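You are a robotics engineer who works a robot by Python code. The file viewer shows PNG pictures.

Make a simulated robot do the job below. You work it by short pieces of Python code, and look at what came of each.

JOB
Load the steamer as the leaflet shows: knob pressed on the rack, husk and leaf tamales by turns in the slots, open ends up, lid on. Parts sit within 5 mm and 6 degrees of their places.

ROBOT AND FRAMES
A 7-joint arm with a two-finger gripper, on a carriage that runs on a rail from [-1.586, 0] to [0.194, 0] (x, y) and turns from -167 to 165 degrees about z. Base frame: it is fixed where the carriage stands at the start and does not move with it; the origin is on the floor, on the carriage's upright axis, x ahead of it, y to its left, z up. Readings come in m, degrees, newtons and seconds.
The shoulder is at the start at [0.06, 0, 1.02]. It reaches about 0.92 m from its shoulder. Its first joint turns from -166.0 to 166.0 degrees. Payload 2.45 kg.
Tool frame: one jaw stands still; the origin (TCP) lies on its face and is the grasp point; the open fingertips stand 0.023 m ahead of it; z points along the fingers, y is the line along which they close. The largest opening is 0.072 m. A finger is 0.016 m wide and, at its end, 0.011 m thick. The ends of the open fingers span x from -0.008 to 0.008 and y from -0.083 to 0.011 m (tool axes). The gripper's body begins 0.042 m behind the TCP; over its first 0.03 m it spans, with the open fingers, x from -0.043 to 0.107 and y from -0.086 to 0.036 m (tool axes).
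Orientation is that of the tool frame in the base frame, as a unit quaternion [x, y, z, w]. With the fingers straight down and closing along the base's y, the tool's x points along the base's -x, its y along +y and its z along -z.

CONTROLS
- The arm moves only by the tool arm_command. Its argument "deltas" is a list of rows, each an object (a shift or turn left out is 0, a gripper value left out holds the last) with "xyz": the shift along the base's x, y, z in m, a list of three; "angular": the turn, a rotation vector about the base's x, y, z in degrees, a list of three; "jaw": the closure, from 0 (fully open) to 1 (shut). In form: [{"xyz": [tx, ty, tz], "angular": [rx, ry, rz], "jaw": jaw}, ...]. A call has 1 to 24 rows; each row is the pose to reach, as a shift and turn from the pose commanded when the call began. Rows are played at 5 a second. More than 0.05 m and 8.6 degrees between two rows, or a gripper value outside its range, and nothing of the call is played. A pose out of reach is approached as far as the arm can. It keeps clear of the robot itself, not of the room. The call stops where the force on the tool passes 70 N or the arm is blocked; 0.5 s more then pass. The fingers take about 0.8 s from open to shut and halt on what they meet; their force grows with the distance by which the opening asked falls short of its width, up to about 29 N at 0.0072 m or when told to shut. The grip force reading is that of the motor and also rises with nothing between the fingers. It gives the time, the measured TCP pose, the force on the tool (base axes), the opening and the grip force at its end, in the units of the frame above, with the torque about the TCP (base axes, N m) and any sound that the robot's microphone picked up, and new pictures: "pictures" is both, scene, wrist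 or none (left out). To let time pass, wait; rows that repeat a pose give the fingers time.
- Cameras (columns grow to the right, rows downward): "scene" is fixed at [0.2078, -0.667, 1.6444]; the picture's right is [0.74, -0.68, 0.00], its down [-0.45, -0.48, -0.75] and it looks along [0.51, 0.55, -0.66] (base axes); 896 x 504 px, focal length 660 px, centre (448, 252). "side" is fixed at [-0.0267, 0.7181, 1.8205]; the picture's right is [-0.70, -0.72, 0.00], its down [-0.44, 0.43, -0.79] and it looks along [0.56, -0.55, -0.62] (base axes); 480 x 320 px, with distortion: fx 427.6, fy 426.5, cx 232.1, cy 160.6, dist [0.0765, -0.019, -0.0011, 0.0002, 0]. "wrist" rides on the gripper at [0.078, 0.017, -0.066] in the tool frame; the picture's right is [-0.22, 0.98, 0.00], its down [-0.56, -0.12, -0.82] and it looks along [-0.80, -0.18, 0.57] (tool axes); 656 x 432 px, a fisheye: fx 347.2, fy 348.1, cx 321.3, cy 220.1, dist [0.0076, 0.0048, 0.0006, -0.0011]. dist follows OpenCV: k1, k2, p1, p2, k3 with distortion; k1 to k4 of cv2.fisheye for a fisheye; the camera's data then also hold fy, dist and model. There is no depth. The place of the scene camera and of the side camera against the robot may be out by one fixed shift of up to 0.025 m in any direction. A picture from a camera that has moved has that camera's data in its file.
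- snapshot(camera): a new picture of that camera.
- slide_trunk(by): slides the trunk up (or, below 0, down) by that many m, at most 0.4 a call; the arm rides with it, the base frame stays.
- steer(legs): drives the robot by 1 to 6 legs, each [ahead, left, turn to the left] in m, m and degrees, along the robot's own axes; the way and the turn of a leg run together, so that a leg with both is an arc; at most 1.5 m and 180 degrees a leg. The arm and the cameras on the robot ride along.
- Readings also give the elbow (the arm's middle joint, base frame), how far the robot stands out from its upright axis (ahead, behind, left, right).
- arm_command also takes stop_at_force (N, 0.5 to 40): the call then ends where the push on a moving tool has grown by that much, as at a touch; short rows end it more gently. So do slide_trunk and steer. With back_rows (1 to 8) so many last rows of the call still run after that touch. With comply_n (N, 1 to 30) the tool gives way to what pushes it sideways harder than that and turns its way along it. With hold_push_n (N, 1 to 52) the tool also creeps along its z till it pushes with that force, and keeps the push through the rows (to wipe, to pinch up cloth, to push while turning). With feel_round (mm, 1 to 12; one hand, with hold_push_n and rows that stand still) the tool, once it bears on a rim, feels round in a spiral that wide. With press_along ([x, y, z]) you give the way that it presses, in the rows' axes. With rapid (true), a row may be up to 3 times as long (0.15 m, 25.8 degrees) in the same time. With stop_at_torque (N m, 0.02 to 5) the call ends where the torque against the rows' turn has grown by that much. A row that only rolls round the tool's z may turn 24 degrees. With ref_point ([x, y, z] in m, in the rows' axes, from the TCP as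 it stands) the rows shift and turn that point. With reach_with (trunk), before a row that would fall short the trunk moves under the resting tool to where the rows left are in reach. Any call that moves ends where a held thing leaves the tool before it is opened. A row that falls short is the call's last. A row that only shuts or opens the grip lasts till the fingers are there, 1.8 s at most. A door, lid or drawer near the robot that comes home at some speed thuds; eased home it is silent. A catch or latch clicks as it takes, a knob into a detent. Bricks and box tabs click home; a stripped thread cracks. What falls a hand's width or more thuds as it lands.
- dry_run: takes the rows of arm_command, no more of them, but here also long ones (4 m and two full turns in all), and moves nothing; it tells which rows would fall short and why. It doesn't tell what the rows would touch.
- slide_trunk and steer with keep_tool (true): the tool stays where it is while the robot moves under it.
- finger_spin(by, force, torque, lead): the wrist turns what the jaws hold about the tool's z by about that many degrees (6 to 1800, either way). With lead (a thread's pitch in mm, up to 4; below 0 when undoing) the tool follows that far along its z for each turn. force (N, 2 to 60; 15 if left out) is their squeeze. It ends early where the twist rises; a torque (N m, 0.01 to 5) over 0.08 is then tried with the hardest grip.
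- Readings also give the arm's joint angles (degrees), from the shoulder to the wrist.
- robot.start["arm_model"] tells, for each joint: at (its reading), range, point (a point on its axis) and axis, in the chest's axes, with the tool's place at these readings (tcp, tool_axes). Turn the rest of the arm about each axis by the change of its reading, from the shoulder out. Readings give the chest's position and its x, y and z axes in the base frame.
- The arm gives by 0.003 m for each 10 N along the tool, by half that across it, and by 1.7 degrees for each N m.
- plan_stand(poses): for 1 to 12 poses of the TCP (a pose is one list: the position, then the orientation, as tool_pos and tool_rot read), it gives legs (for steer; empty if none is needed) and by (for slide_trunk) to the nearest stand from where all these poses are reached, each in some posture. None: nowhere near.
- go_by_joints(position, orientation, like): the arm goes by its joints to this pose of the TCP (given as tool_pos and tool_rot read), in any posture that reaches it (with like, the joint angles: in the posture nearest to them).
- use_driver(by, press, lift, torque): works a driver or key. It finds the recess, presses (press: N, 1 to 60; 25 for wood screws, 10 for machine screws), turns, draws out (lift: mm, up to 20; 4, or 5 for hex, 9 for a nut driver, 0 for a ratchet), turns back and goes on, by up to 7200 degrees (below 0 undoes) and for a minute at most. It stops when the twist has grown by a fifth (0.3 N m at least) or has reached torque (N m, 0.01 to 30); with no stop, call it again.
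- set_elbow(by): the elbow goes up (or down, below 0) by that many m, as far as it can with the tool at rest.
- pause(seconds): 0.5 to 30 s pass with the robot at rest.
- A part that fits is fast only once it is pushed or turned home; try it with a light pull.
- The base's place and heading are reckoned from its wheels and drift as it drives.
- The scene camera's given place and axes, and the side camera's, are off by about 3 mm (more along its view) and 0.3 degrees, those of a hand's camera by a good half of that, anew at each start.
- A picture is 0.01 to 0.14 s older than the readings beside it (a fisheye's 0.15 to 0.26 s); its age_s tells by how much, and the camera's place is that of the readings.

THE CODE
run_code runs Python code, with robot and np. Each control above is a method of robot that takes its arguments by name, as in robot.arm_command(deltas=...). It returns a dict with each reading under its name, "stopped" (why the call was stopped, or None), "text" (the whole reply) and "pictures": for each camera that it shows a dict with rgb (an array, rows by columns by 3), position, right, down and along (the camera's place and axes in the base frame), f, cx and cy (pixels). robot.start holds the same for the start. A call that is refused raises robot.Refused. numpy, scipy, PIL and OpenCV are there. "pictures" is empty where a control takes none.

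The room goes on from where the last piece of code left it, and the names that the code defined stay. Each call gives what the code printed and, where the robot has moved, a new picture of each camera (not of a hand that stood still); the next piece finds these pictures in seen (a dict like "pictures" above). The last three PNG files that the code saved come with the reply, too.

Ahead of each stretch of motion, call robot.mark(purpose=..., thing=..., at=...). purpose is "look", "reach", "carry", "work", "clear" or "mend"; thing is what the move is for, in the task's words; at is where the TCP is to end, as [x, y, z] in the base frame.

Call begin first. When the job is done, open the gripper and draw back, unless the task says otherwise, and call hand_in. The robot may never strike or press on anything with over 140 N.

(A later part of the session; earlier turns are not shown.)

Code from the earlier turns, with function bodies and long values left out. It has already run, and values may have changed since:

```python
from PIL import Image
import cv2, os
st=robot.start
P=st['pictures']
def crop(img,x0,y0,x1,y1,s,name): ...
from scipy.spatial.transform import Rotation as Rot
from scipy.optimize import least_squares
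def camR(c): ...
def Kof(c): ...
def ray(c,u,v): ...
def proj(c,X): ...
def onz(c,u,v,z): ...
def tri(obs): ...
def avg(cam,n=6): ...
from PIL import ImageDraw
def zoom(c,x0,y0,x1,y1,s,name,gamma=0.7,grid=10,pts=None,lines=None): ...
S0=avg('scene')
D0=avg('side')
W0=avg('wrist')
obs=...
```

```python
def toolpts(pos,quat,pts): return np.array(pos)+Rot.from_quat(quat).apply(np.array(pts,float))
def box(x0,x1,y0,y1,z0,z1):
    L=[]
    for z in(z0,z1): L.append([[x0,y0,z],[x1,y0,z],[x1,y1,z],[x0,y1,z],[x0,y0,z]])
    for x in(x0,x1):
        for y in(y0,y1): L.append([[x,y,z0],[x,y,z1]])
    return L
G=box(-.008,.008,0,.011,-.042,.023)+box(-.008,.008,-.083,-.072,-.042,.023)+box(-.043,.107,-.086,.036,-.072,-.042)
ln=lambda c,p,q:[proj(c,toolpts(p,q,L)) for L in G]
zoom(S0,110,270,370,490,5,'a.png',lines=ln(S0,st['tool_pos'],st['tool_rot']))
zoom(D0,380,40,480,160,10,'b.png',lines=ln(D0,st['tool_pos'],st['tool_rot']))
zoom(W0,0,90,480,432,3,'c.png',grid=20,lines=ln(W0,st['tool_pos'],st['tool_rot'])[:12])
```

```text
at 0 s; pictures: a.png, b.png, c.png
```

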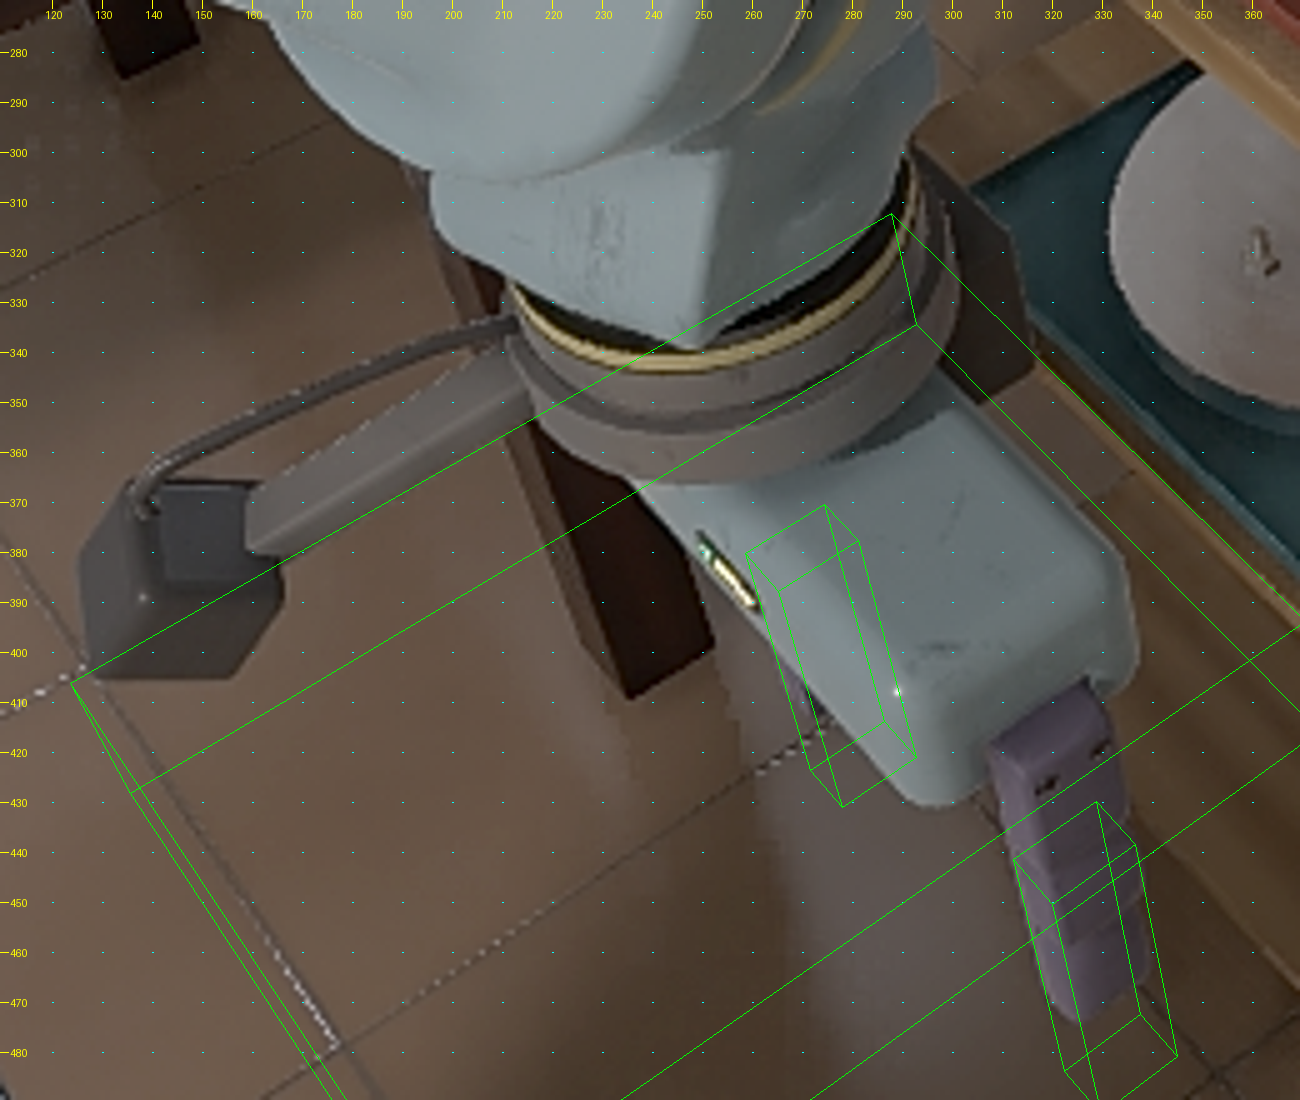

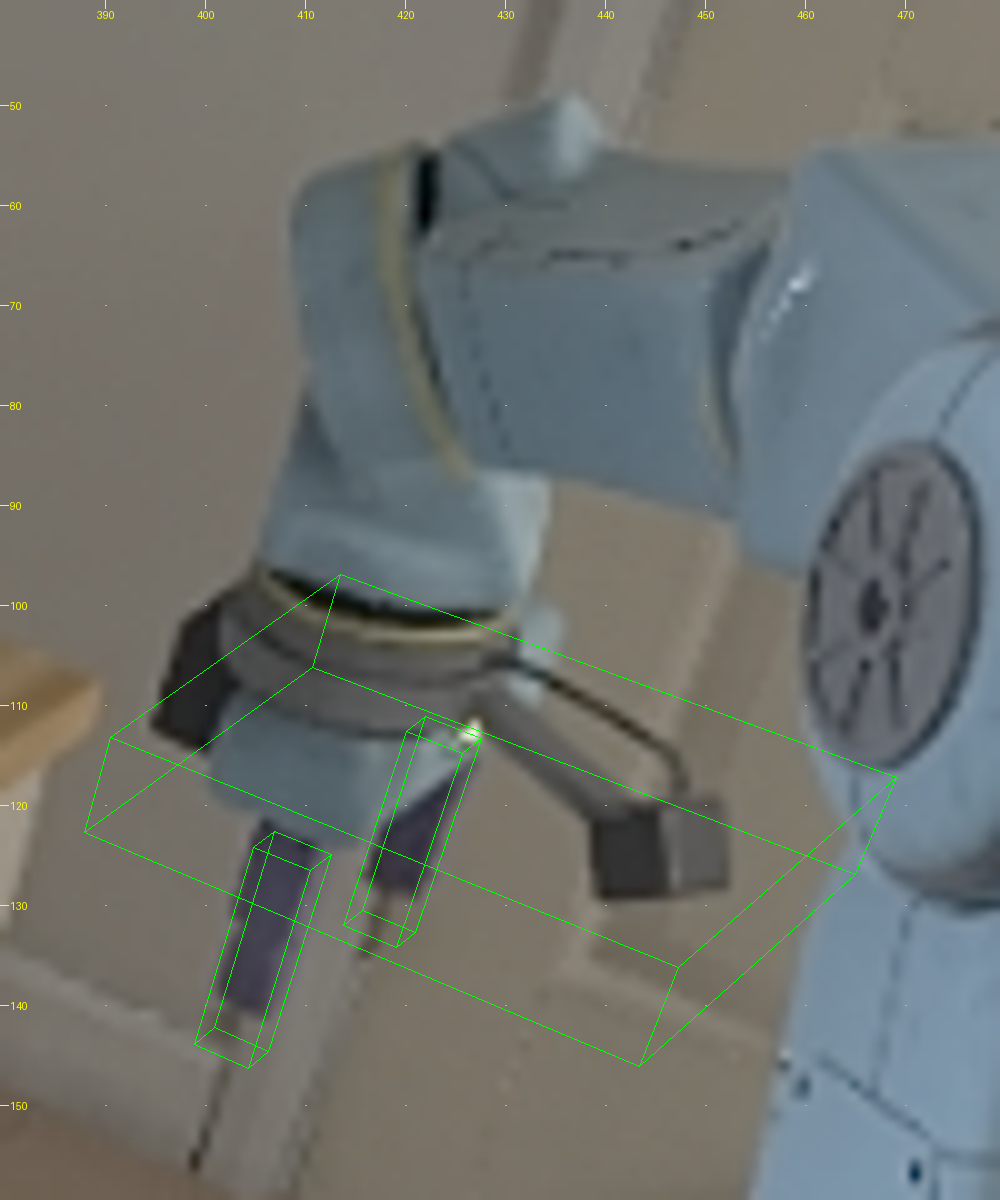

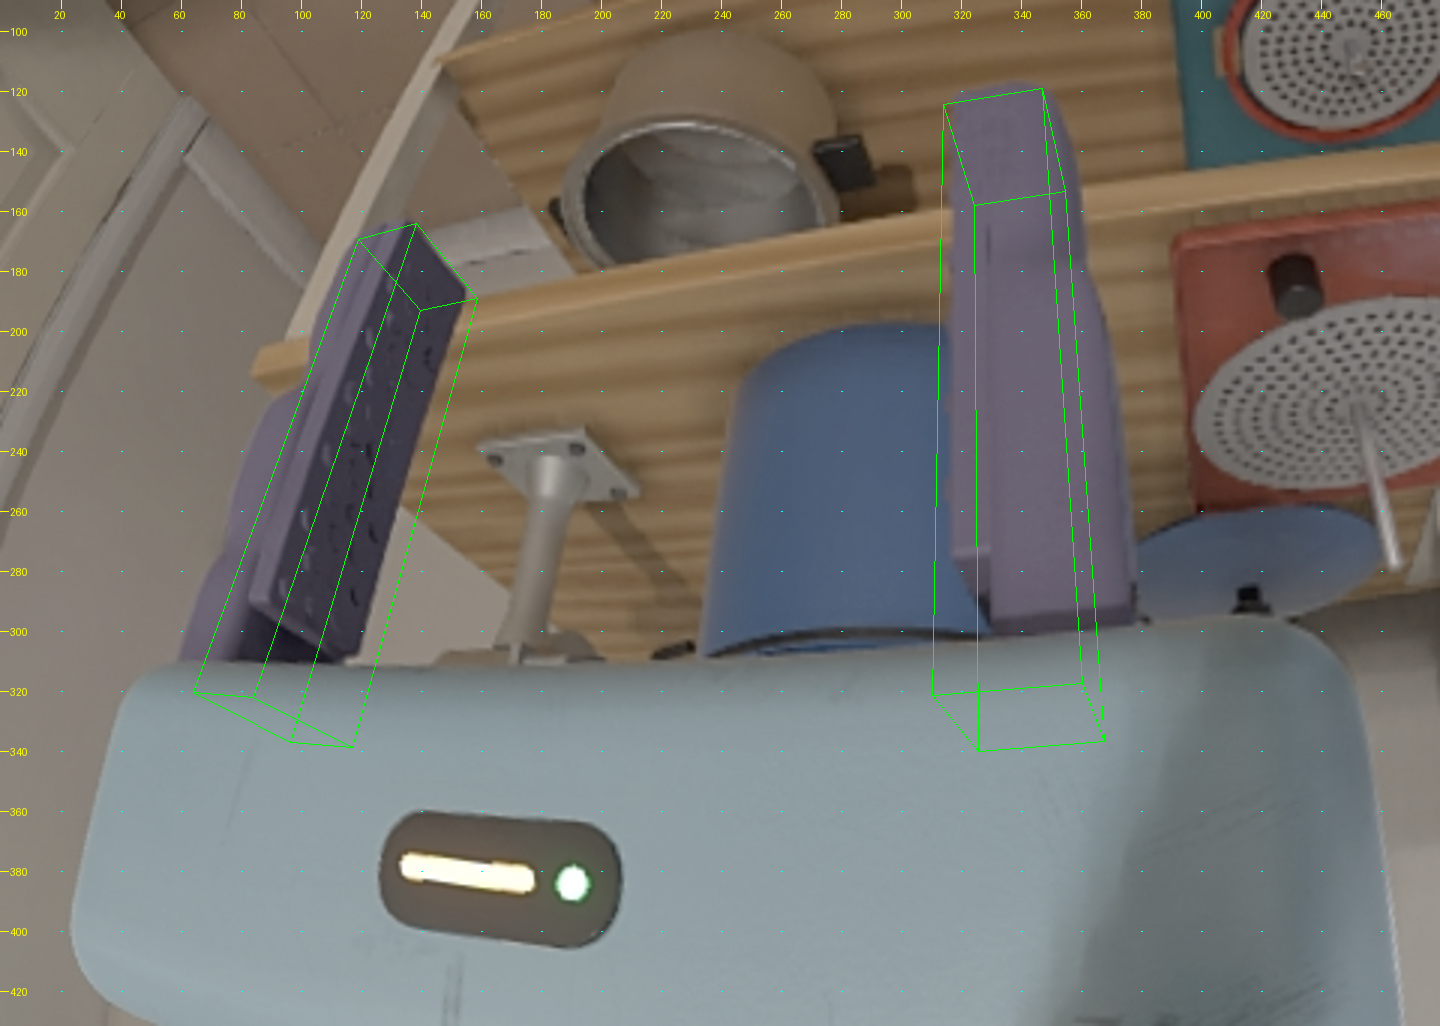

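```python
zoom(W0,500,140,656,260,9,'a.png')
zoom(D0,150,150,245,230,14,'b.png')
zoom(W0,380,30,620,160,6,'c.png')
```

```text
at 0 s; pictures: a.png, b.png, c.png
```

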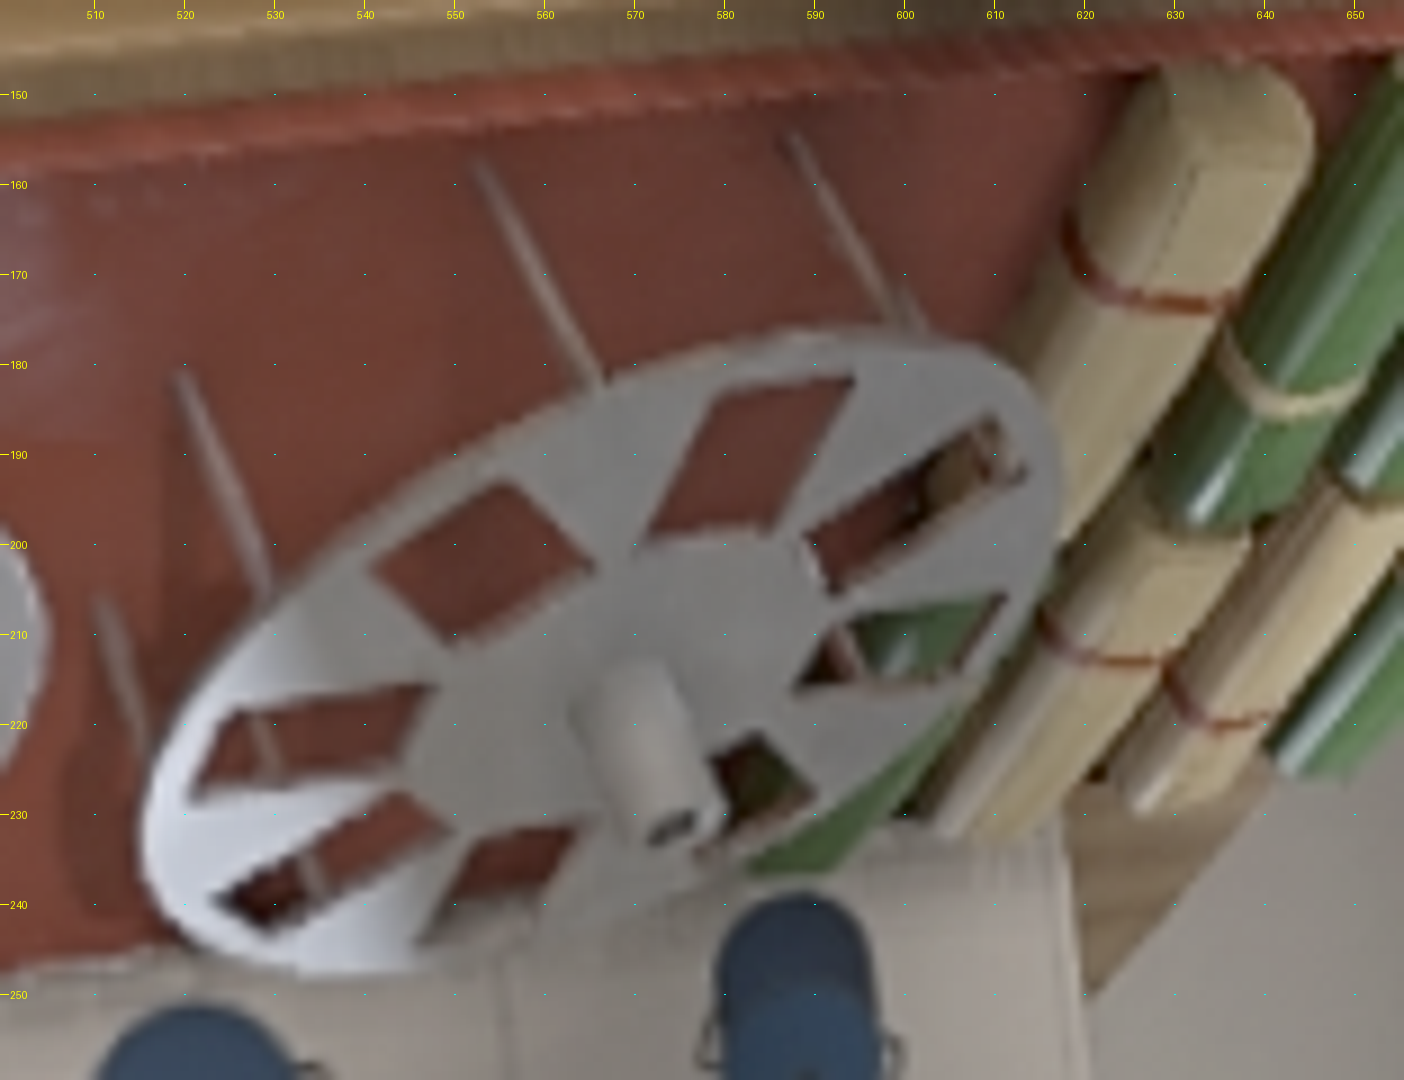

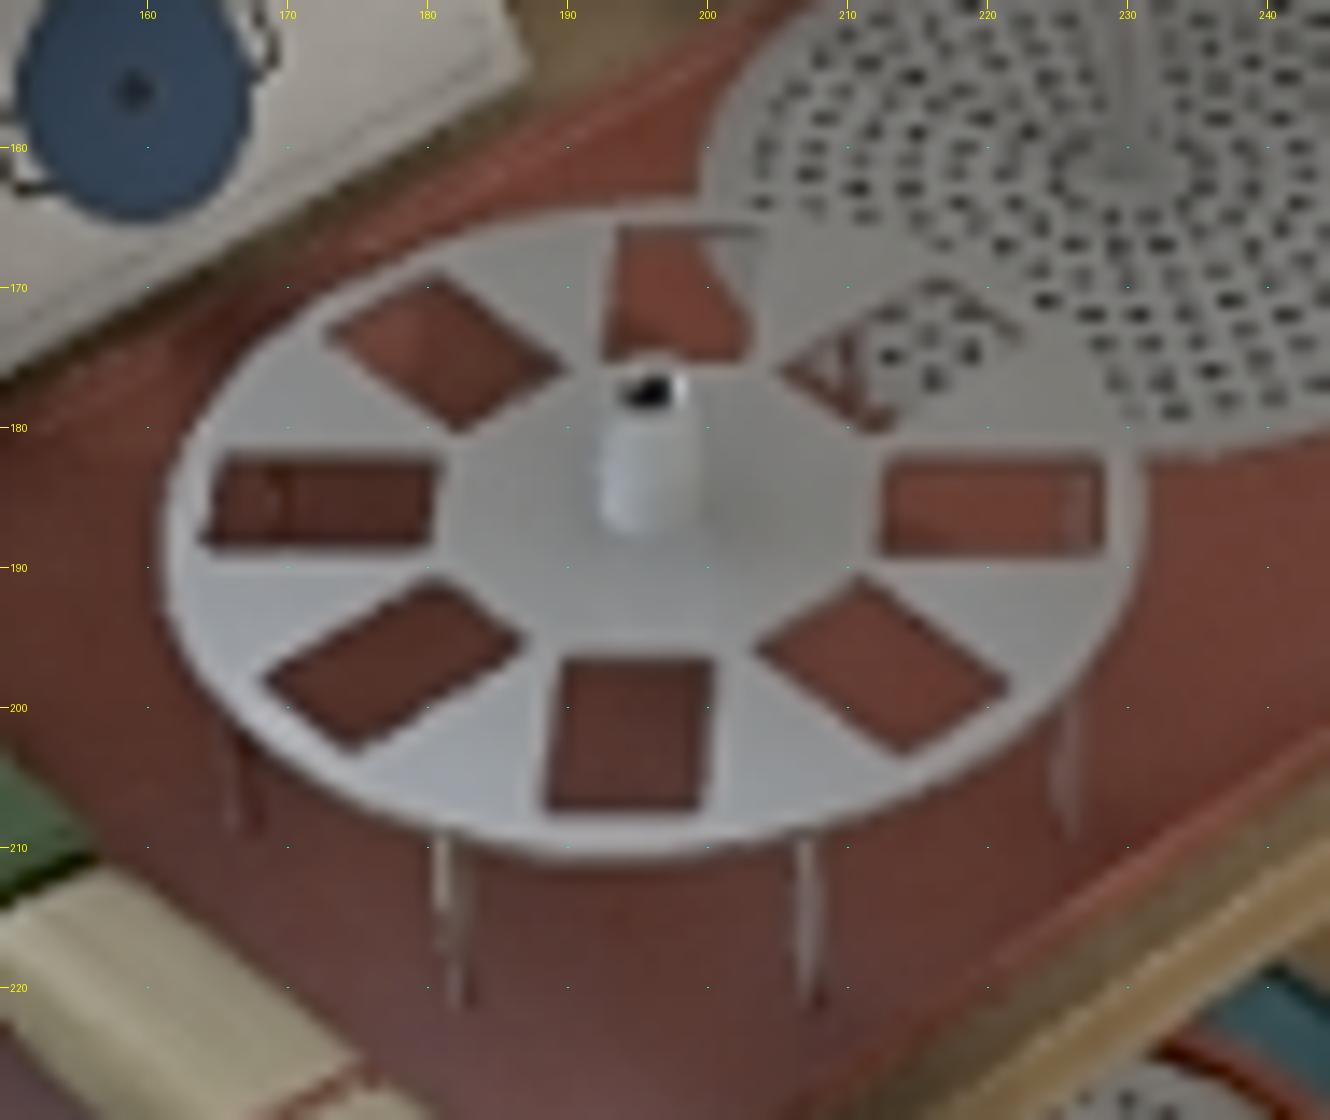

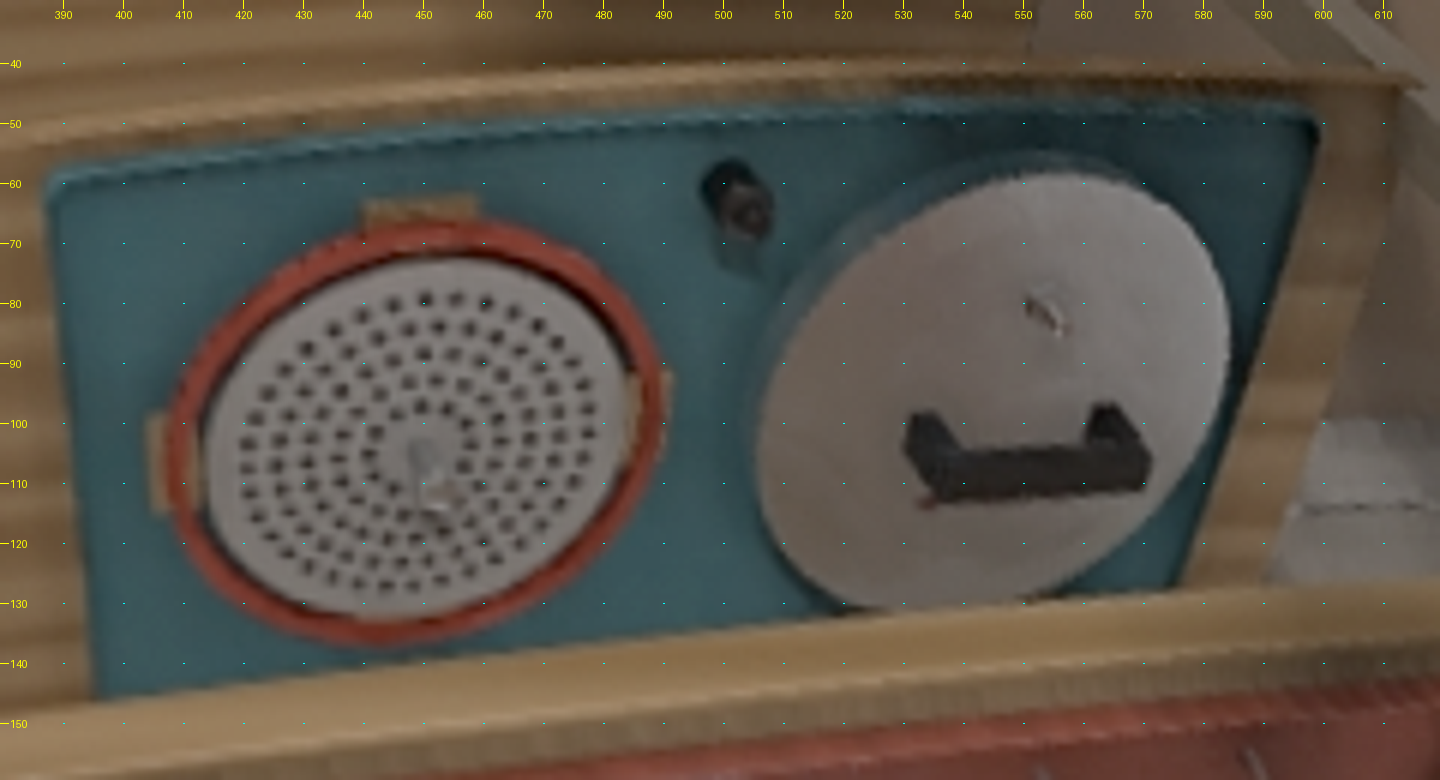

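```python
zoom(S0,390,0,620,230,6,'a.png')
zoom(D0,35,70,195,215,8,'b.png')
zoom(S0,235,105,445,240,7,'c.png')
```

```text
at 0 s; pictures: a.png, b.png, c.png
```

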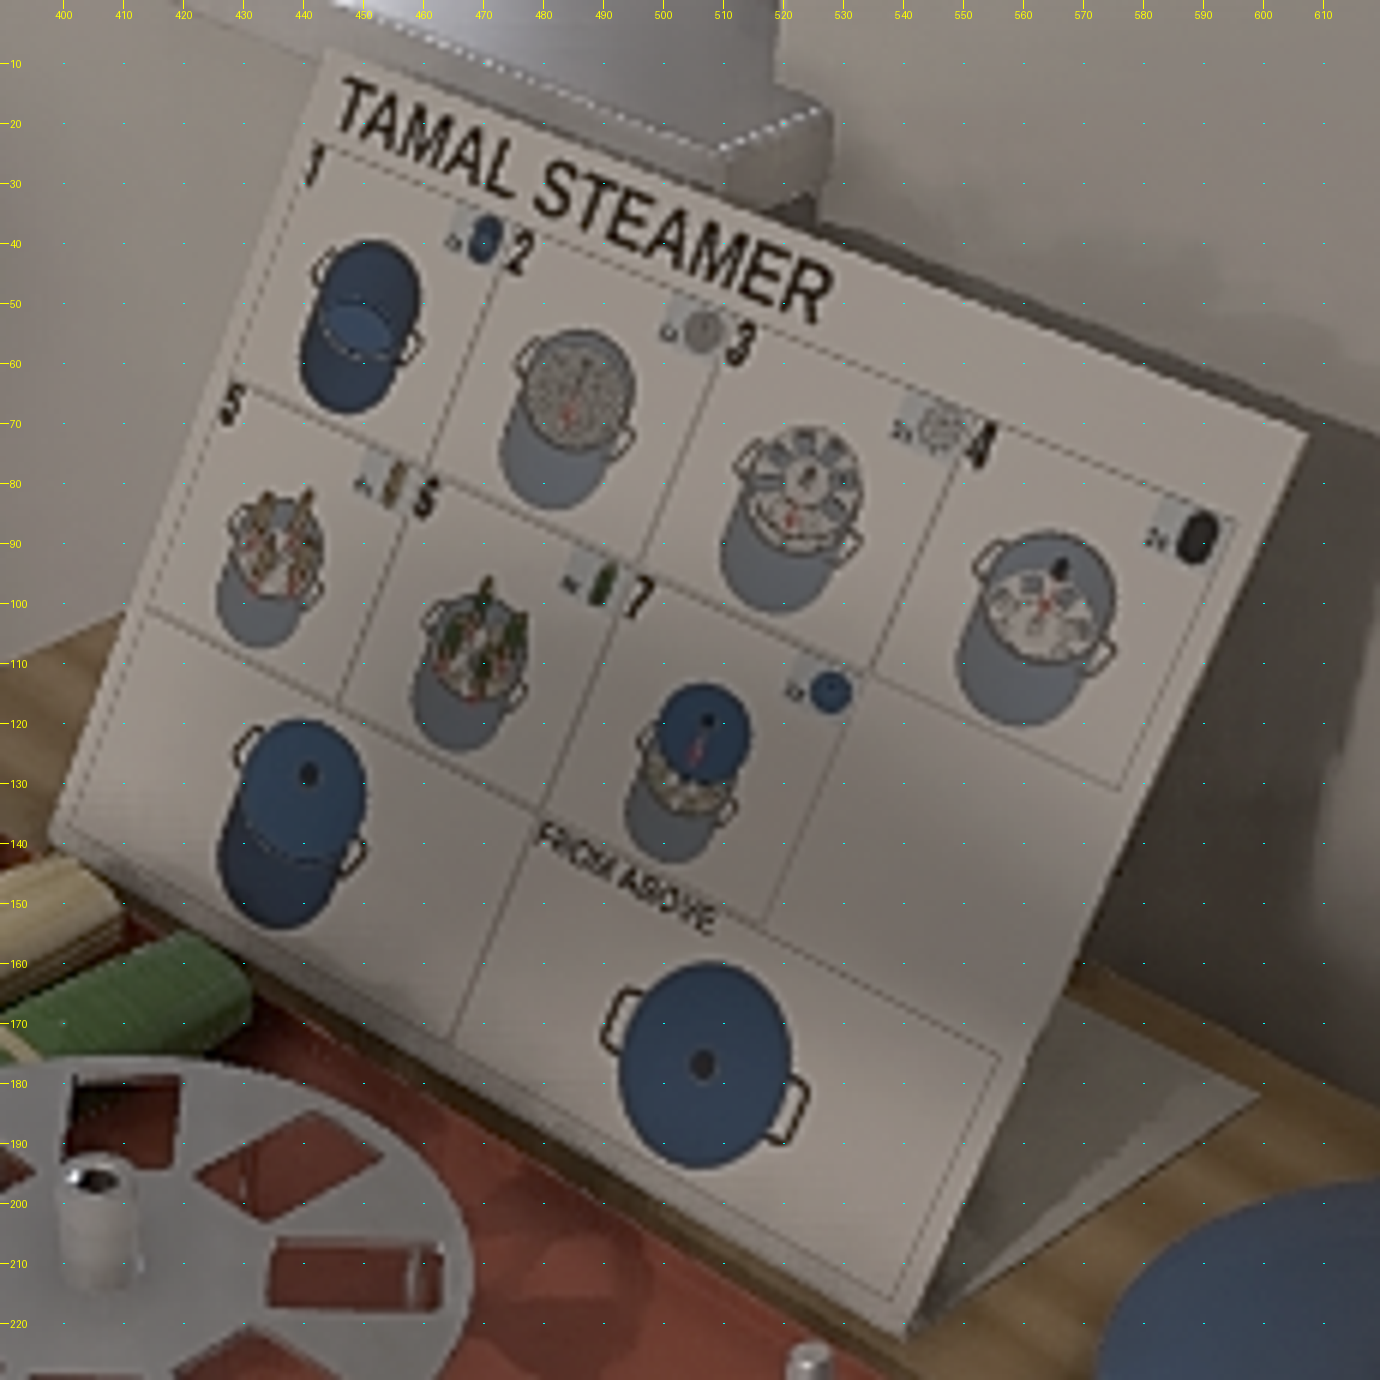

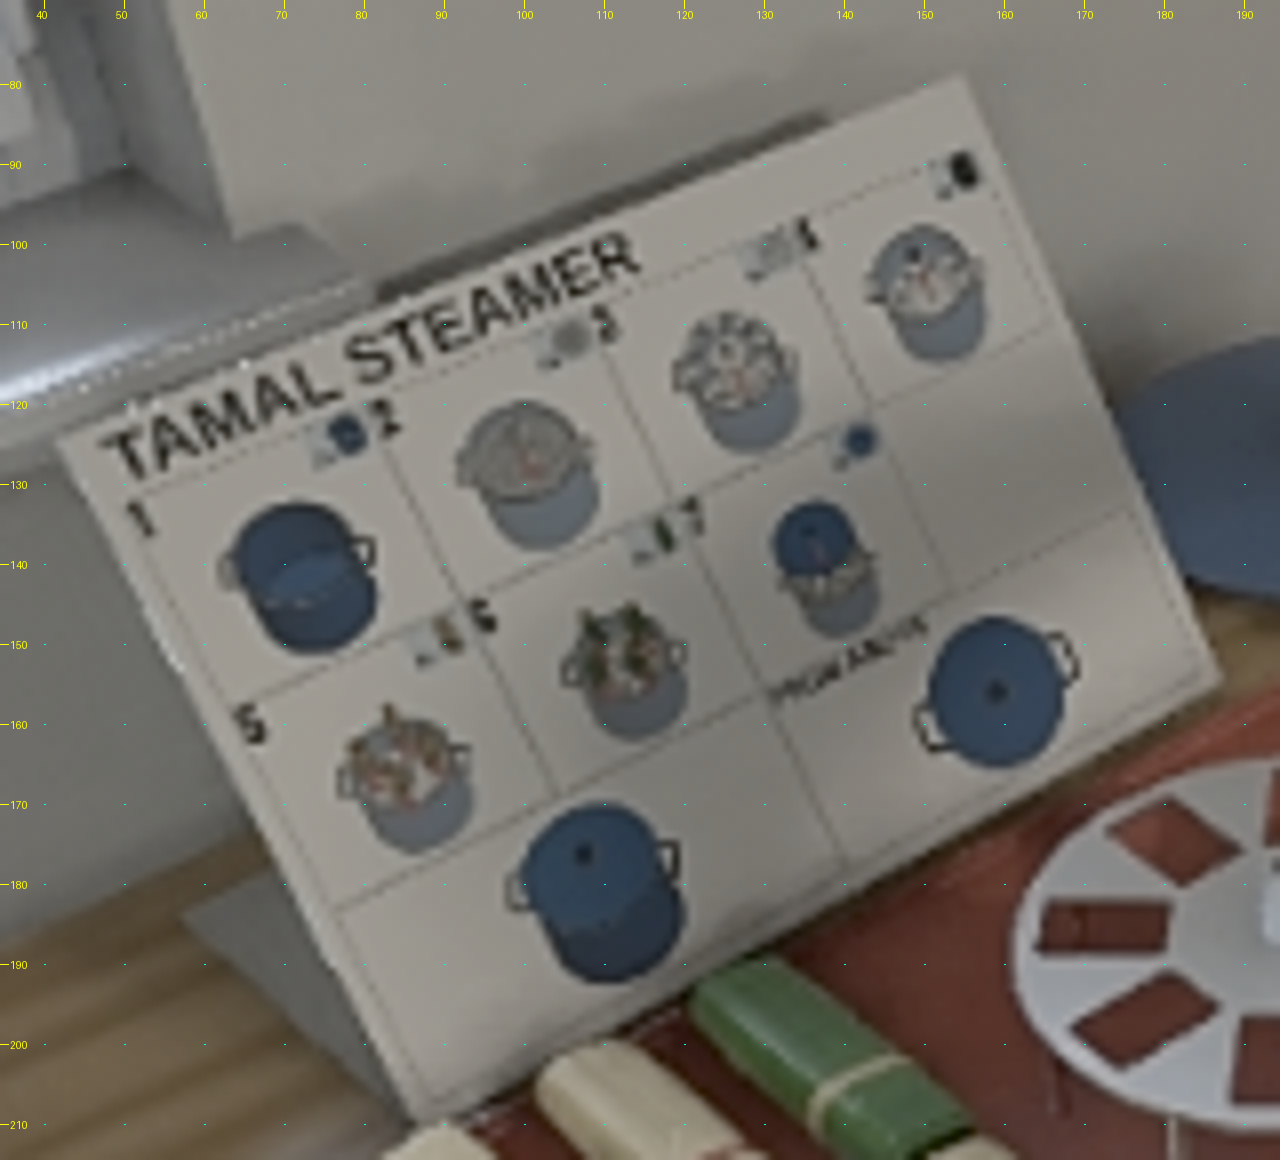

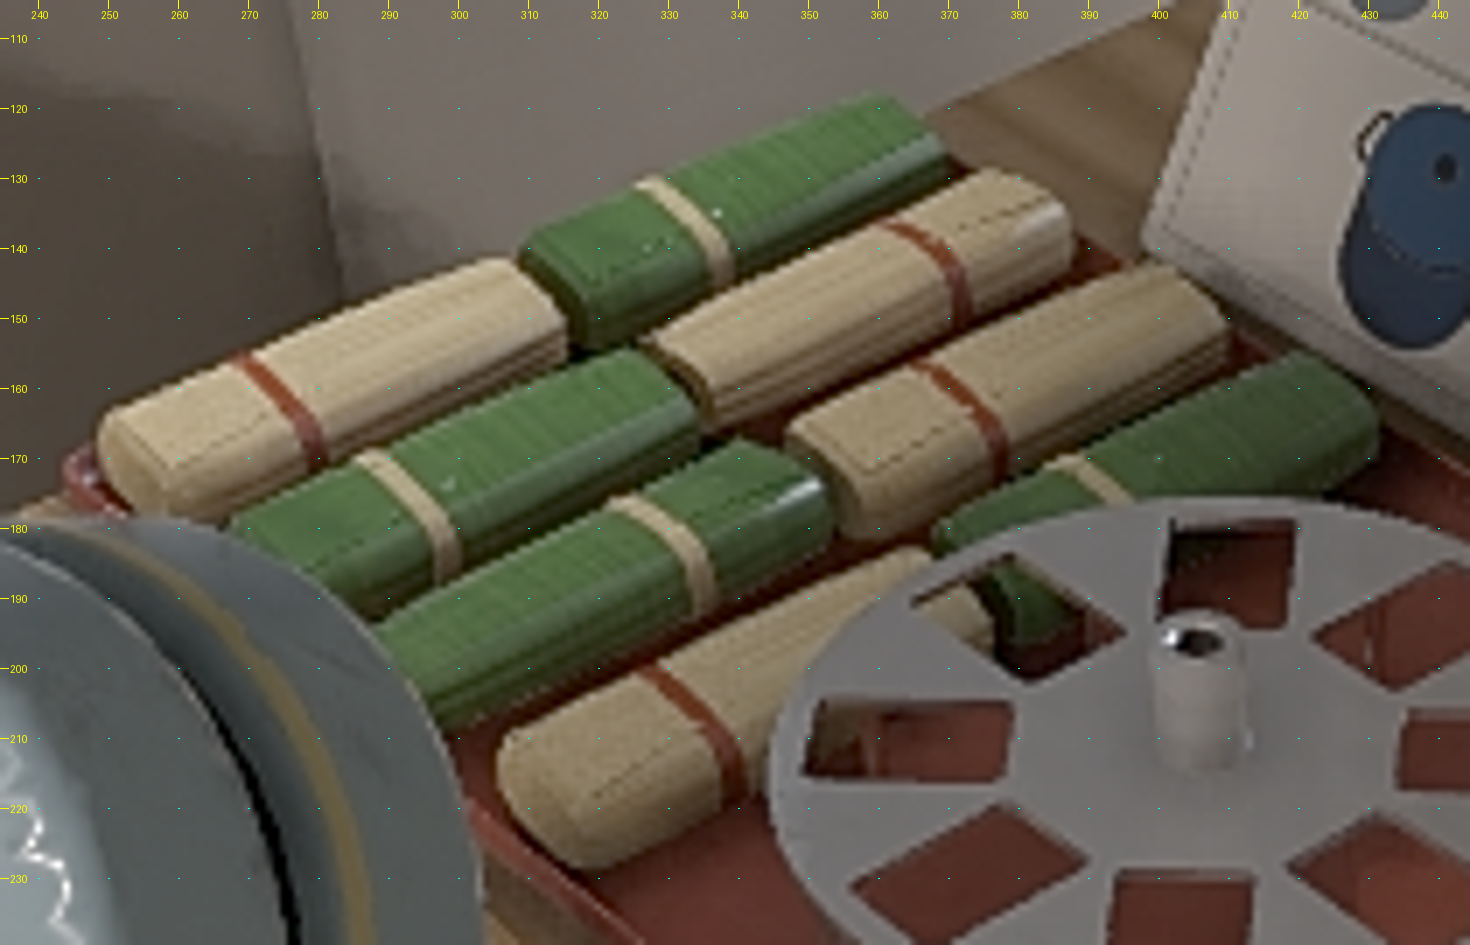

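```python
def adj(c,t,r):
    d=dict(c); R=Rot.from_rotvec(np.radians(r)); d['position']=np.array(c['position'])+t
    for k in('right','down','along'): d[k]=R.apply(c[k])
    return d
def adjW(c,quat,t,r):
    Rt=Rot.from_quat(quat); return adj(c,Rt.apply(t),Rt.apply(r))
W0['quat']=st['tool_rot']; W0['tp']=st['tool_pos']
PTS={'post_top':dict(S=(524.6,225.5),D=(230.2,134.6),W0=(464.7,278.6)),
'knob_top':dict(S=(481.2,329.7),D=(269.5,169.3),W0=(432,190.3)),
'lidknob':dict(S=(643,218),D=(200.8,117.3)),
'hub_top':dict(S=(405.5,196.1),D=(195.7,177.3),W0=(574.2,231.4)),
'lf1':dict(S=(506.5,176.8),D=(158.9,156),W0=(521.3,264.8)),
'lf2':dict(S=(441,128.4),D=(107.4,176.2),W0=(589,260.5)),
'lf3':dict(S=(588.8,88.9),D=(154.8,90.7),W0=(493.8,355.1)),
'lf4':dict(S=(527.9,114.7),D=(142,124.5),W0=(529,314.3)),
'lf5':dict(S=(470.3,39.2),D=(77.9,123.9),W0=(595.7,331.4)),
'leg1':dict(S=(380.8,273.5),D=(226,208.8),W0=(552.7,157.8)),
'leg2':dict(S=(354.3,251.5),D=(207.3,221),W0=(587.3,154.7)),
'leg3':dict(S=(425,274.2),W0=(519.5,181)),
'leg4':dict(S=(457.3,254),W0=(510.8,206)),
'led':dict(S=(250.6,379.8),W0=(190.2,383.9)),
}
RK={'S':[(391.3,248.2),(412,248.5),(393.7,228.5),(413.7,228.7),(355.5,231.3),(367.5,240.3),(377.5,219.2),(390,227.5),(351.3,204.2),(348.8,215.7),(379.3,204.5),(378,216.3),(364.3,190.5),(378.8,183.2),(381.3,202.2),(395.7,194.7),(401.5,178.3),(419.5,178.5),(418.3,194.5),(441.8,184.3),(453.8,191.8),(421.3,195.3),(433.5,203.4),(463.3,206.2),(463.2,218.3),(435,205.5),(433.7,217.5),(451.7,232.8),(437.2,242),(431.2,220),(417.7,228)],
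'D':[(188,207.6),(199.5,207.6),(189.5,196.3),(200.6,196.3),(228.3,181.9),(228.4,189.2),(212.4,181.9),(212,189.2),(214,203.6),(222,198.4),(203,195.7),(211,190.4),(167.8,198),(174.5,203.4),(180.3,190.4),(187.3,195.4),(165,181.7),(163.7,188.8),(181.2,181.8),(180.2,188.8),(172.3,173.2),(180.6,168.6),(182.2,180.6),(190.2,175.8)],
'W0':[(579.3,183),(594.6,181.2),(570.5,200),(585.3,199),(540,202.8),(555.7,193),(550,212),(566,202.5),(525,218.3),(520.3,228.7),(548.3,215.5),(543.5,226)]}
def slots(rk):
    x,y,z,a,r0,r1,w=rk; out=[]
    for k in range(8):
        t=np.radians(a+45*k); e=np.array([np.cos(t),np.sin(t),0]); n=np.array([-np.sin(t),np.cos(t),0])
        out.append([np.array([x,y,z])+e*r+n*s*w/2 for r,s in((r0,-1),(r1,-1),(r1,1),(r0,1))])
    return np.array(out)
KN=[('S',(325.5,474.5),toolpts(st['tool_pos'],st['tool_rot'],[.0075,-.0825,.0225]),1.5),('D',(418.3,128.7),toolpts(st['tool_pos'],st['tool_rot'],[0,-.072,.023]),1.),('D',(403.3,140.6),toolpts(st['tool_pos'],st['tool_rot'],[0,.011,.023]),1.)]
WS={'W0':W0}
def cams(p):
    C={'S':adj(S0,p[0:3]+p[3:6],p[6:9]),'D':adj(D0,p[0:3]+p[9:12],p[12:15])}
    for k,w in WS.items(): C[k]=adjW(w,w['quat'],p[15:18],p[18:21])
    return C
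names=list(PTS)
def resid(p,sh=0.004):
    C=cams(p); r=[p[0:3]/.02,p[3:6]/sh,p[6:9]/.3,p[9:12]/sh,p[12:15]/.3,p[15:18]/.0015,p[18:21]/.2]
    for i,n in enumerate(names):
        X=p[28+3*i:31+3*i]
        for k,uv in PTS[n].items(): r.append((proj(C[k],X)[0]-uv)/.4)
    M=slots(p[21:28]).reshape(-1,3)
    for k,L in RK.items():
        q=proj(C[k],M)
        for uv in L:
            d=q-uv; r.append(d[np.argmin((d**2).sum(1))]/.5)
    for k,uv,X,s in KN: r.append((proj(C[k],X)[0]-uv)/s)
    return np.concatenate(r)
p0=np.zeros(28); p0[:3]=[0.005,-.005,-.02]
C=cams(p0); X0=[tri([(C[k],*uv) for k,uv in PTS[n].items()])[0] for n in names]
p0[21:28]=[X0[3][0],X0[3][1],X0[3][2]-.04,0,.05,.1,.035]
p0=np.r_[p0,np.ravel(X0)]
for sh in(0.015,0.004):
    sol=least_squares(resid,p0,args=(sh,),loss='soft_l1',x_scale='jac'); pp=sol.x
    sd=np.sqrt(np.diag(np.linalg.inv(sol.jac.T@sol.jac)))
    np.set_printoptions(precision=4,suppress=True,linewidth=150)
    print(sol.cost,len(sol.fun)); print(pp[:21].reshape(-1,3)); print('rack',pp[21:28],sd[21:28])
    for i,n in enumerate(names): print(n,pp[28+3*i:31+3*i],sd[28+3*i:31+3*i])
C=cams(pp)
```

```text
26.86832879698302 237
[[-0.0009 -0.0006 -0.0104]
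 [ 0.     -0.005  -0.0033]
 [-0.1359  0.3056 -0.1812]
 [-0.0005  0.0047 -0.002 ]
 [ 0.0235  0.0193 -0.0287]
 [-0.001   0.0003 -0.0001]
 [-0.1749 -0.0769 -0.1223]]
rack [0.7971 0.0779 0.8885 0.096  0.0516 0.1029 0.0346] [0.0059 0.0051 0.0036 0.2198 0.0006 0.0012 0.0005]
post_top [ 0.8671 -0.1429  0.9476] [0.0066 0.0032 0.0031]
knob_top [ 0.72   -0.1946  0.8463] [0.0049 0.0026 0.0039]
lidknob [ 1.116  -0.2185  0.8717] [0.0098 0.0033 0.0044]
hub_top [0.7974 0.0779 0.9219] [0.006  0.0051 0.0034]
lf1 [1.0375 0.0515 0.8628] [0.0088 0.0052 0.0043]
lf2 [1.0443 0.2547 0.8829] [0.0091 0.0073 0.0042]
lf3 [ 1.1473 -0.0375  1.0515] [0.01   0.0045 0.0028]
lf4 [1.1012 0.0629 0.9741] [0.0095 0.0054 0.0034]
lf5 [1.1404 0.2671 1.0512] [0.0101 0.0075 0.0031]
leg1 [0.7001 0.0377 0.8222] [0.005  0.0047 0.0043]
leg2 [0.7014 0.1177 0.8221] [0.0051 0.0055 0.0044]
leg3 [ 0.757  -0.0167  0.8208] [0.0057 0.0044 0.0047]
leg4 [ 0.8372 -0.016   0.8197] [0.0067 0.0046 0.0048]
led [ 0.3146 -0.3197  1.1988] [0.0011 0.0013 0.0013]
27.098569497629118 237
[[ 0.     -0.0032 -0.0159]
 [-0.0001 -0.0008 -0.0002]
 [-0.1368  0.3206 -0.1682]
 [ 0.0001  0.0006 -0.0003]
 [ 0.0414  0.0069 -0.0088]
 [-0.0011  0.0001  0.    ]
 [-0.1627 -0.0761 -0.1146]]
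rack [0.7943 0.0756 0.89   0.1012 0.0513 0.1023 0.0344] [0.0033 0.0025 0.0025 0.2025 0.0004 0.0006 0.0004]
post_top [ 0.864  -0.1441  0.9487] [0.0037 0.0021 0.0024]
knob_top [ 0.7178 -0.1954  0.8479] [0.003  0.002  0.0026]
lidknob [ 1.1116 -0.2192  0.8731] [0.0058 0.0026 0.0035]
hub_top [0.7946 0.0755 0.9232] [0.0034 0.0026 0.0025]
lf1 [1.0334 0.0493 0.8644] [0.005  0.0029 0.0032]
lf2 [1.0401 0.2513 0.8844] [0.0052 0.0036 0.0032]
lf3 [ 1.1425 -0.0392  1.0521] [0.0054 0.0028 0.0026]
lf4 [1.0968 0.0606 0.9751] [0.0052 0.003  0.0028]
lf5 [1.1356 0.2636 1.0517] [0.0055 0.0037 0.0029]
leg1 [0.6979 0.0356 0.8241] [0.003  0.0024 0.0028]
leg2 [0.6991 0.1151 0.8239] [0.0032 0.0028 0.0029]
leg3 [ 0.7545 -0.0186  0.8227] [0.0036 0.0027 0.0034]
leg4 [ 0.8342 -0.0178  0.8216] [0.0042 0.0029 0.0035]
led [ 0.3146 -0.3199  1.1986] [0.0011 0.0013 0.0013]
at 0 s; pictures: none, as the robot has not moved
```

```python
def circ(x,y,z,r,n=360):
    t=np.linspace(0,2*np.pi,n+1); return np.c_[x+r*np.cos(t),y+r*np.sin(t),np.full(n+1,z)]
def cdist(c,par,uvs):
    q=proj(c,circ(*par,n=720)); out=[]
    for uv in uvs:
        i=np.argmin(((q[:-1]-uv)**2).sum(1)); t=q[i+1]-q[i-1 if i else -2]; t/=np.linalg.norm(t); d=uv-q[i]; out.append(t[0]*d[1]-t[1]*d[0])
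    return np.array(out)
def fitc(obs,p0,fix={}):
    fr=[i for i in range(4) if i not in fix]
    def full(v):
        p=np.array(p0,float); p[fr]=v
        for i,x in fix.items(): p[i]=x
        return p
    s=least_squares(lambda v:np.concatenate([cdist(c,full(v),np.array(u,float)) for c,u in obs]),np.array(p0,float)[fr],diff_step=1e-4)
    return full(s.x),np.sqrt(np.mean(s.fun**2)).round(2)
def Z(x0,y0,s): return lambda L:[(x0+a/s-.5,y0+b/s-.5) for a,b in L]
zs=Z(560,230,5); zd=Z(170,60,8)
rimS=zs([(165,320),(550,55),(1190,505),(810,785),(400,657),(900,130),(1100,283),(280,120),(1100,687),(230,500)])
rimD=zd([(738,240),(980,118),(1277,262),(1030,393),(830,348),(1200,357)])
print('rim outer',fitc([(C['S'],rimS),(C['D'],rimD)],[.8,-.42,1.02,.12]))
inS=zs([(197,320),(550,72),(1157,500),(800,742),(400,615),(900,146),(1100,315),(1080,650)])
pr,_=fitc([(C['S'],rimS),(C['D'],rimD)],[.8,-.42,1.02,.12])
print('rim inner',fitc([(C['S'],inS)],pr,{2:pr[2]+.003}))
print('bottom',fitc([(C['S'],zs([(610,1207),(400,1160),(200,1025),(110,890),(800,1160)])),(C['D'],zd([(1000,730),(830,700),(1150,693)]))],[.8,-.42,.82,.11]))
print('ledge',fitc([(C['S'],zs([(370,505),(450,500),(560,515),(700,580),(800,660),(850,715)]))],pr,{0:pr[0],1:pr[1],3:.111}))
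zs=Z(440,190,5); zw=Z(370,140,5)
print('plate',fitc([(C['S'],zs([(76,440),(360,238),(730,500),(440,692),(200,634),(600,655),(600,288),(160,300)])),(C['D'],zd([(240,820),(500,675),(735,820),(520,982),(650,940)])),(C['W0'],zw([(138,470),(500,243),(677,350),(340,565),(250,320),(550,505)]))],[.864,-.144,.826,.11]))
print('lid',fitc([(C['S'],zs([(662,215),(930,30),(1340,260),(740,85),(1200,105),(720,330)])),(C['D'],zd([(270,410),(498,540),(240,683),(420,632),(100,452),(430,452)]))],[1.11,-.22,.83,.12]))
zs=Z(330,160,8)
print('rack',fitc([(C['S'],zs([(117,440),(640,128),(1113,425),(600,740),(300,205),(950,205),(950,660),(280,672)]))],[.794,.075,.89,.11],{2:.89}))
def width(c,a,b,X):
    d=np.linalg.norm(np.array(X)-c['position']); return d*np.arccos(ray(c,*a)@ray(c,*b))
print('post d',width(C['S'],(519,250),(526.2,250.6),[.864,-.144,.9]),'hub d',width(C['S'],(399,203),(412.3,202.6),[.794,.075,.91]),'knob',width(C['S'],(472,331),(490.5,331.5),[.718,-.195,.845]),'lidknob',width(C['S'],(632.5,218),(653.6,220),[1.11,-.219,.873]),'lid stem',width(C['S'],(635,228),(646.5,230),[1.11,-.219,.86]))
zt=Z(45,155,7); zs=Z(235,105,7)
bands={'A1 husk':((440,803),(272,388)),'A2 leaf':((250,592),(685,205)),'B1 leaf':((598,698),(405,480)),'B2 husk':((338,458),(925,245)),'C1 leaf':((680,553),(660,520)),'C2 husk':((545,425),(955,390)),'D1 husk':((885,517),(683,700)),'D2 leaf':((682,345),(1100,482))}
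for k,(d,s) in bands.items(): print(k,tri([(C['D'],*zt([d])[0]),(C['S'],*zs([s])[0])]))
def ortho(c,z,x0,x1,y0,y1,ppm=3000,name=None,gamma=.7,lines=None):
    xs=np.linspace(x1,x0,int((x1-x0)*ppm)+1); ys=np.linspace(y1,y0,int((y1-y0)*ppm)+1)
    Xg,Yg=np.meshgrid(xs,ys,indexing='ij'); q=proj(c,np.c_[Xg.ravel(),Yg.ravel(),np.full(Xg.size,z)]).astype(np.float32).reshape(*Xg.shape,2)
    a=cv2.remap(c['rgb'],q[...,0],q[...,1],cv2.INTER_CUBIC); a=(255*(a/255.)**gamma).astype(np.uint8)
    im=Image.fromarray(a); d=ImageDraw.Draw(im)
    for x in np.arange(np.ceil(x0*50)/50,x1,.02):
        d.text((2,(x1-x)*ppm-5),'%.2f'%x,fill='yellow')
        for y in np.arange(np.ceil(y0*50)/50,y1,.02):
            X,Y=(y1-y)*ppm,(x1-x)*ppm; d.ellipse([X-1,Y-1,X+1,Y+1],fill='cyan')
    for y in np.arange(np.ceil(y0*50)/50,y1,.02): d.text(((y1-y)*ppm-10,2),'%.2f'%y,fill='yellow')
    if lines is not None:
        for L in lines: d.line([((y1-p[1])*ppm,(x1-p[0])*ppm) for p in L],fill='magenta')
    if name: im.save(name)
    return im
ortho(C['D'],.853,.64,1.04,.17,.52,name='a.png'); ortho(C['S'],.853,.64,1.04,.17,.52,name='b.png')
```

```text
rim outer (array([ 0.8348, -0.4518,  1.0182,  0.1264]), np.float64(0.98))
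rim inner (array([ 0.8346, -0.4516,  1.0212,  0.1177]), np.float64(0.93))
bottom (array([ 0.8371, -0.4512,  0.8213,  0.1209]), np.float64(0.3))
ledge (array([ 0.8348, -0.4518,  1.0489,  0.111 ]), np.float64(9.58))
plate (array([ 0.865 , -0.1441,  0.8268,  0.1143]), np.float64(0.49))
lid (array([ 1.1144, -0.2188,  0.8272,  0.1249]), np.float64(0.49))
rack (array([0.7939, 0.0743, 0.89  , 0.1125]), np.float64(0.42))
post d 0.012038749573096587 hub d 0.023844965927720733 knob 0.02914448864157435 lidknob 0.037272764628030884 lid stem 0.020730418965185907
A1 husk (array([0.735 , 0.4427, 0.8505]), array([0.0016, 0.0016]))
A2 leaf (array([0.8849, 0.4411, 0.8512]), array([0.0002, 0.0002]))
B1 leaf (array([0.7358, 0.3713, 0.8518]), array([0.0007, 0.0007]))
B2 husk (array([0.9304, 0.3753, 0.8478]), array([0.001, 0.001]))
C1 leaf (array([0.7782, 0.3033, 0.8514]), array([0.0001, 0.0001]))
C2 husk (array([0.8844, 0.3011, 0.8493]), array([0.0002, 0.0002]))
D1 husk (array([0.734 , 0.2292, 0.8508]), array([0.0005, 0.0005]))
D2 leaf (array([0.8827, 0.23  , 0.852 ]), array([0.0004, 0.0004]))
at 0 s; pictures: a.png, b.png
```

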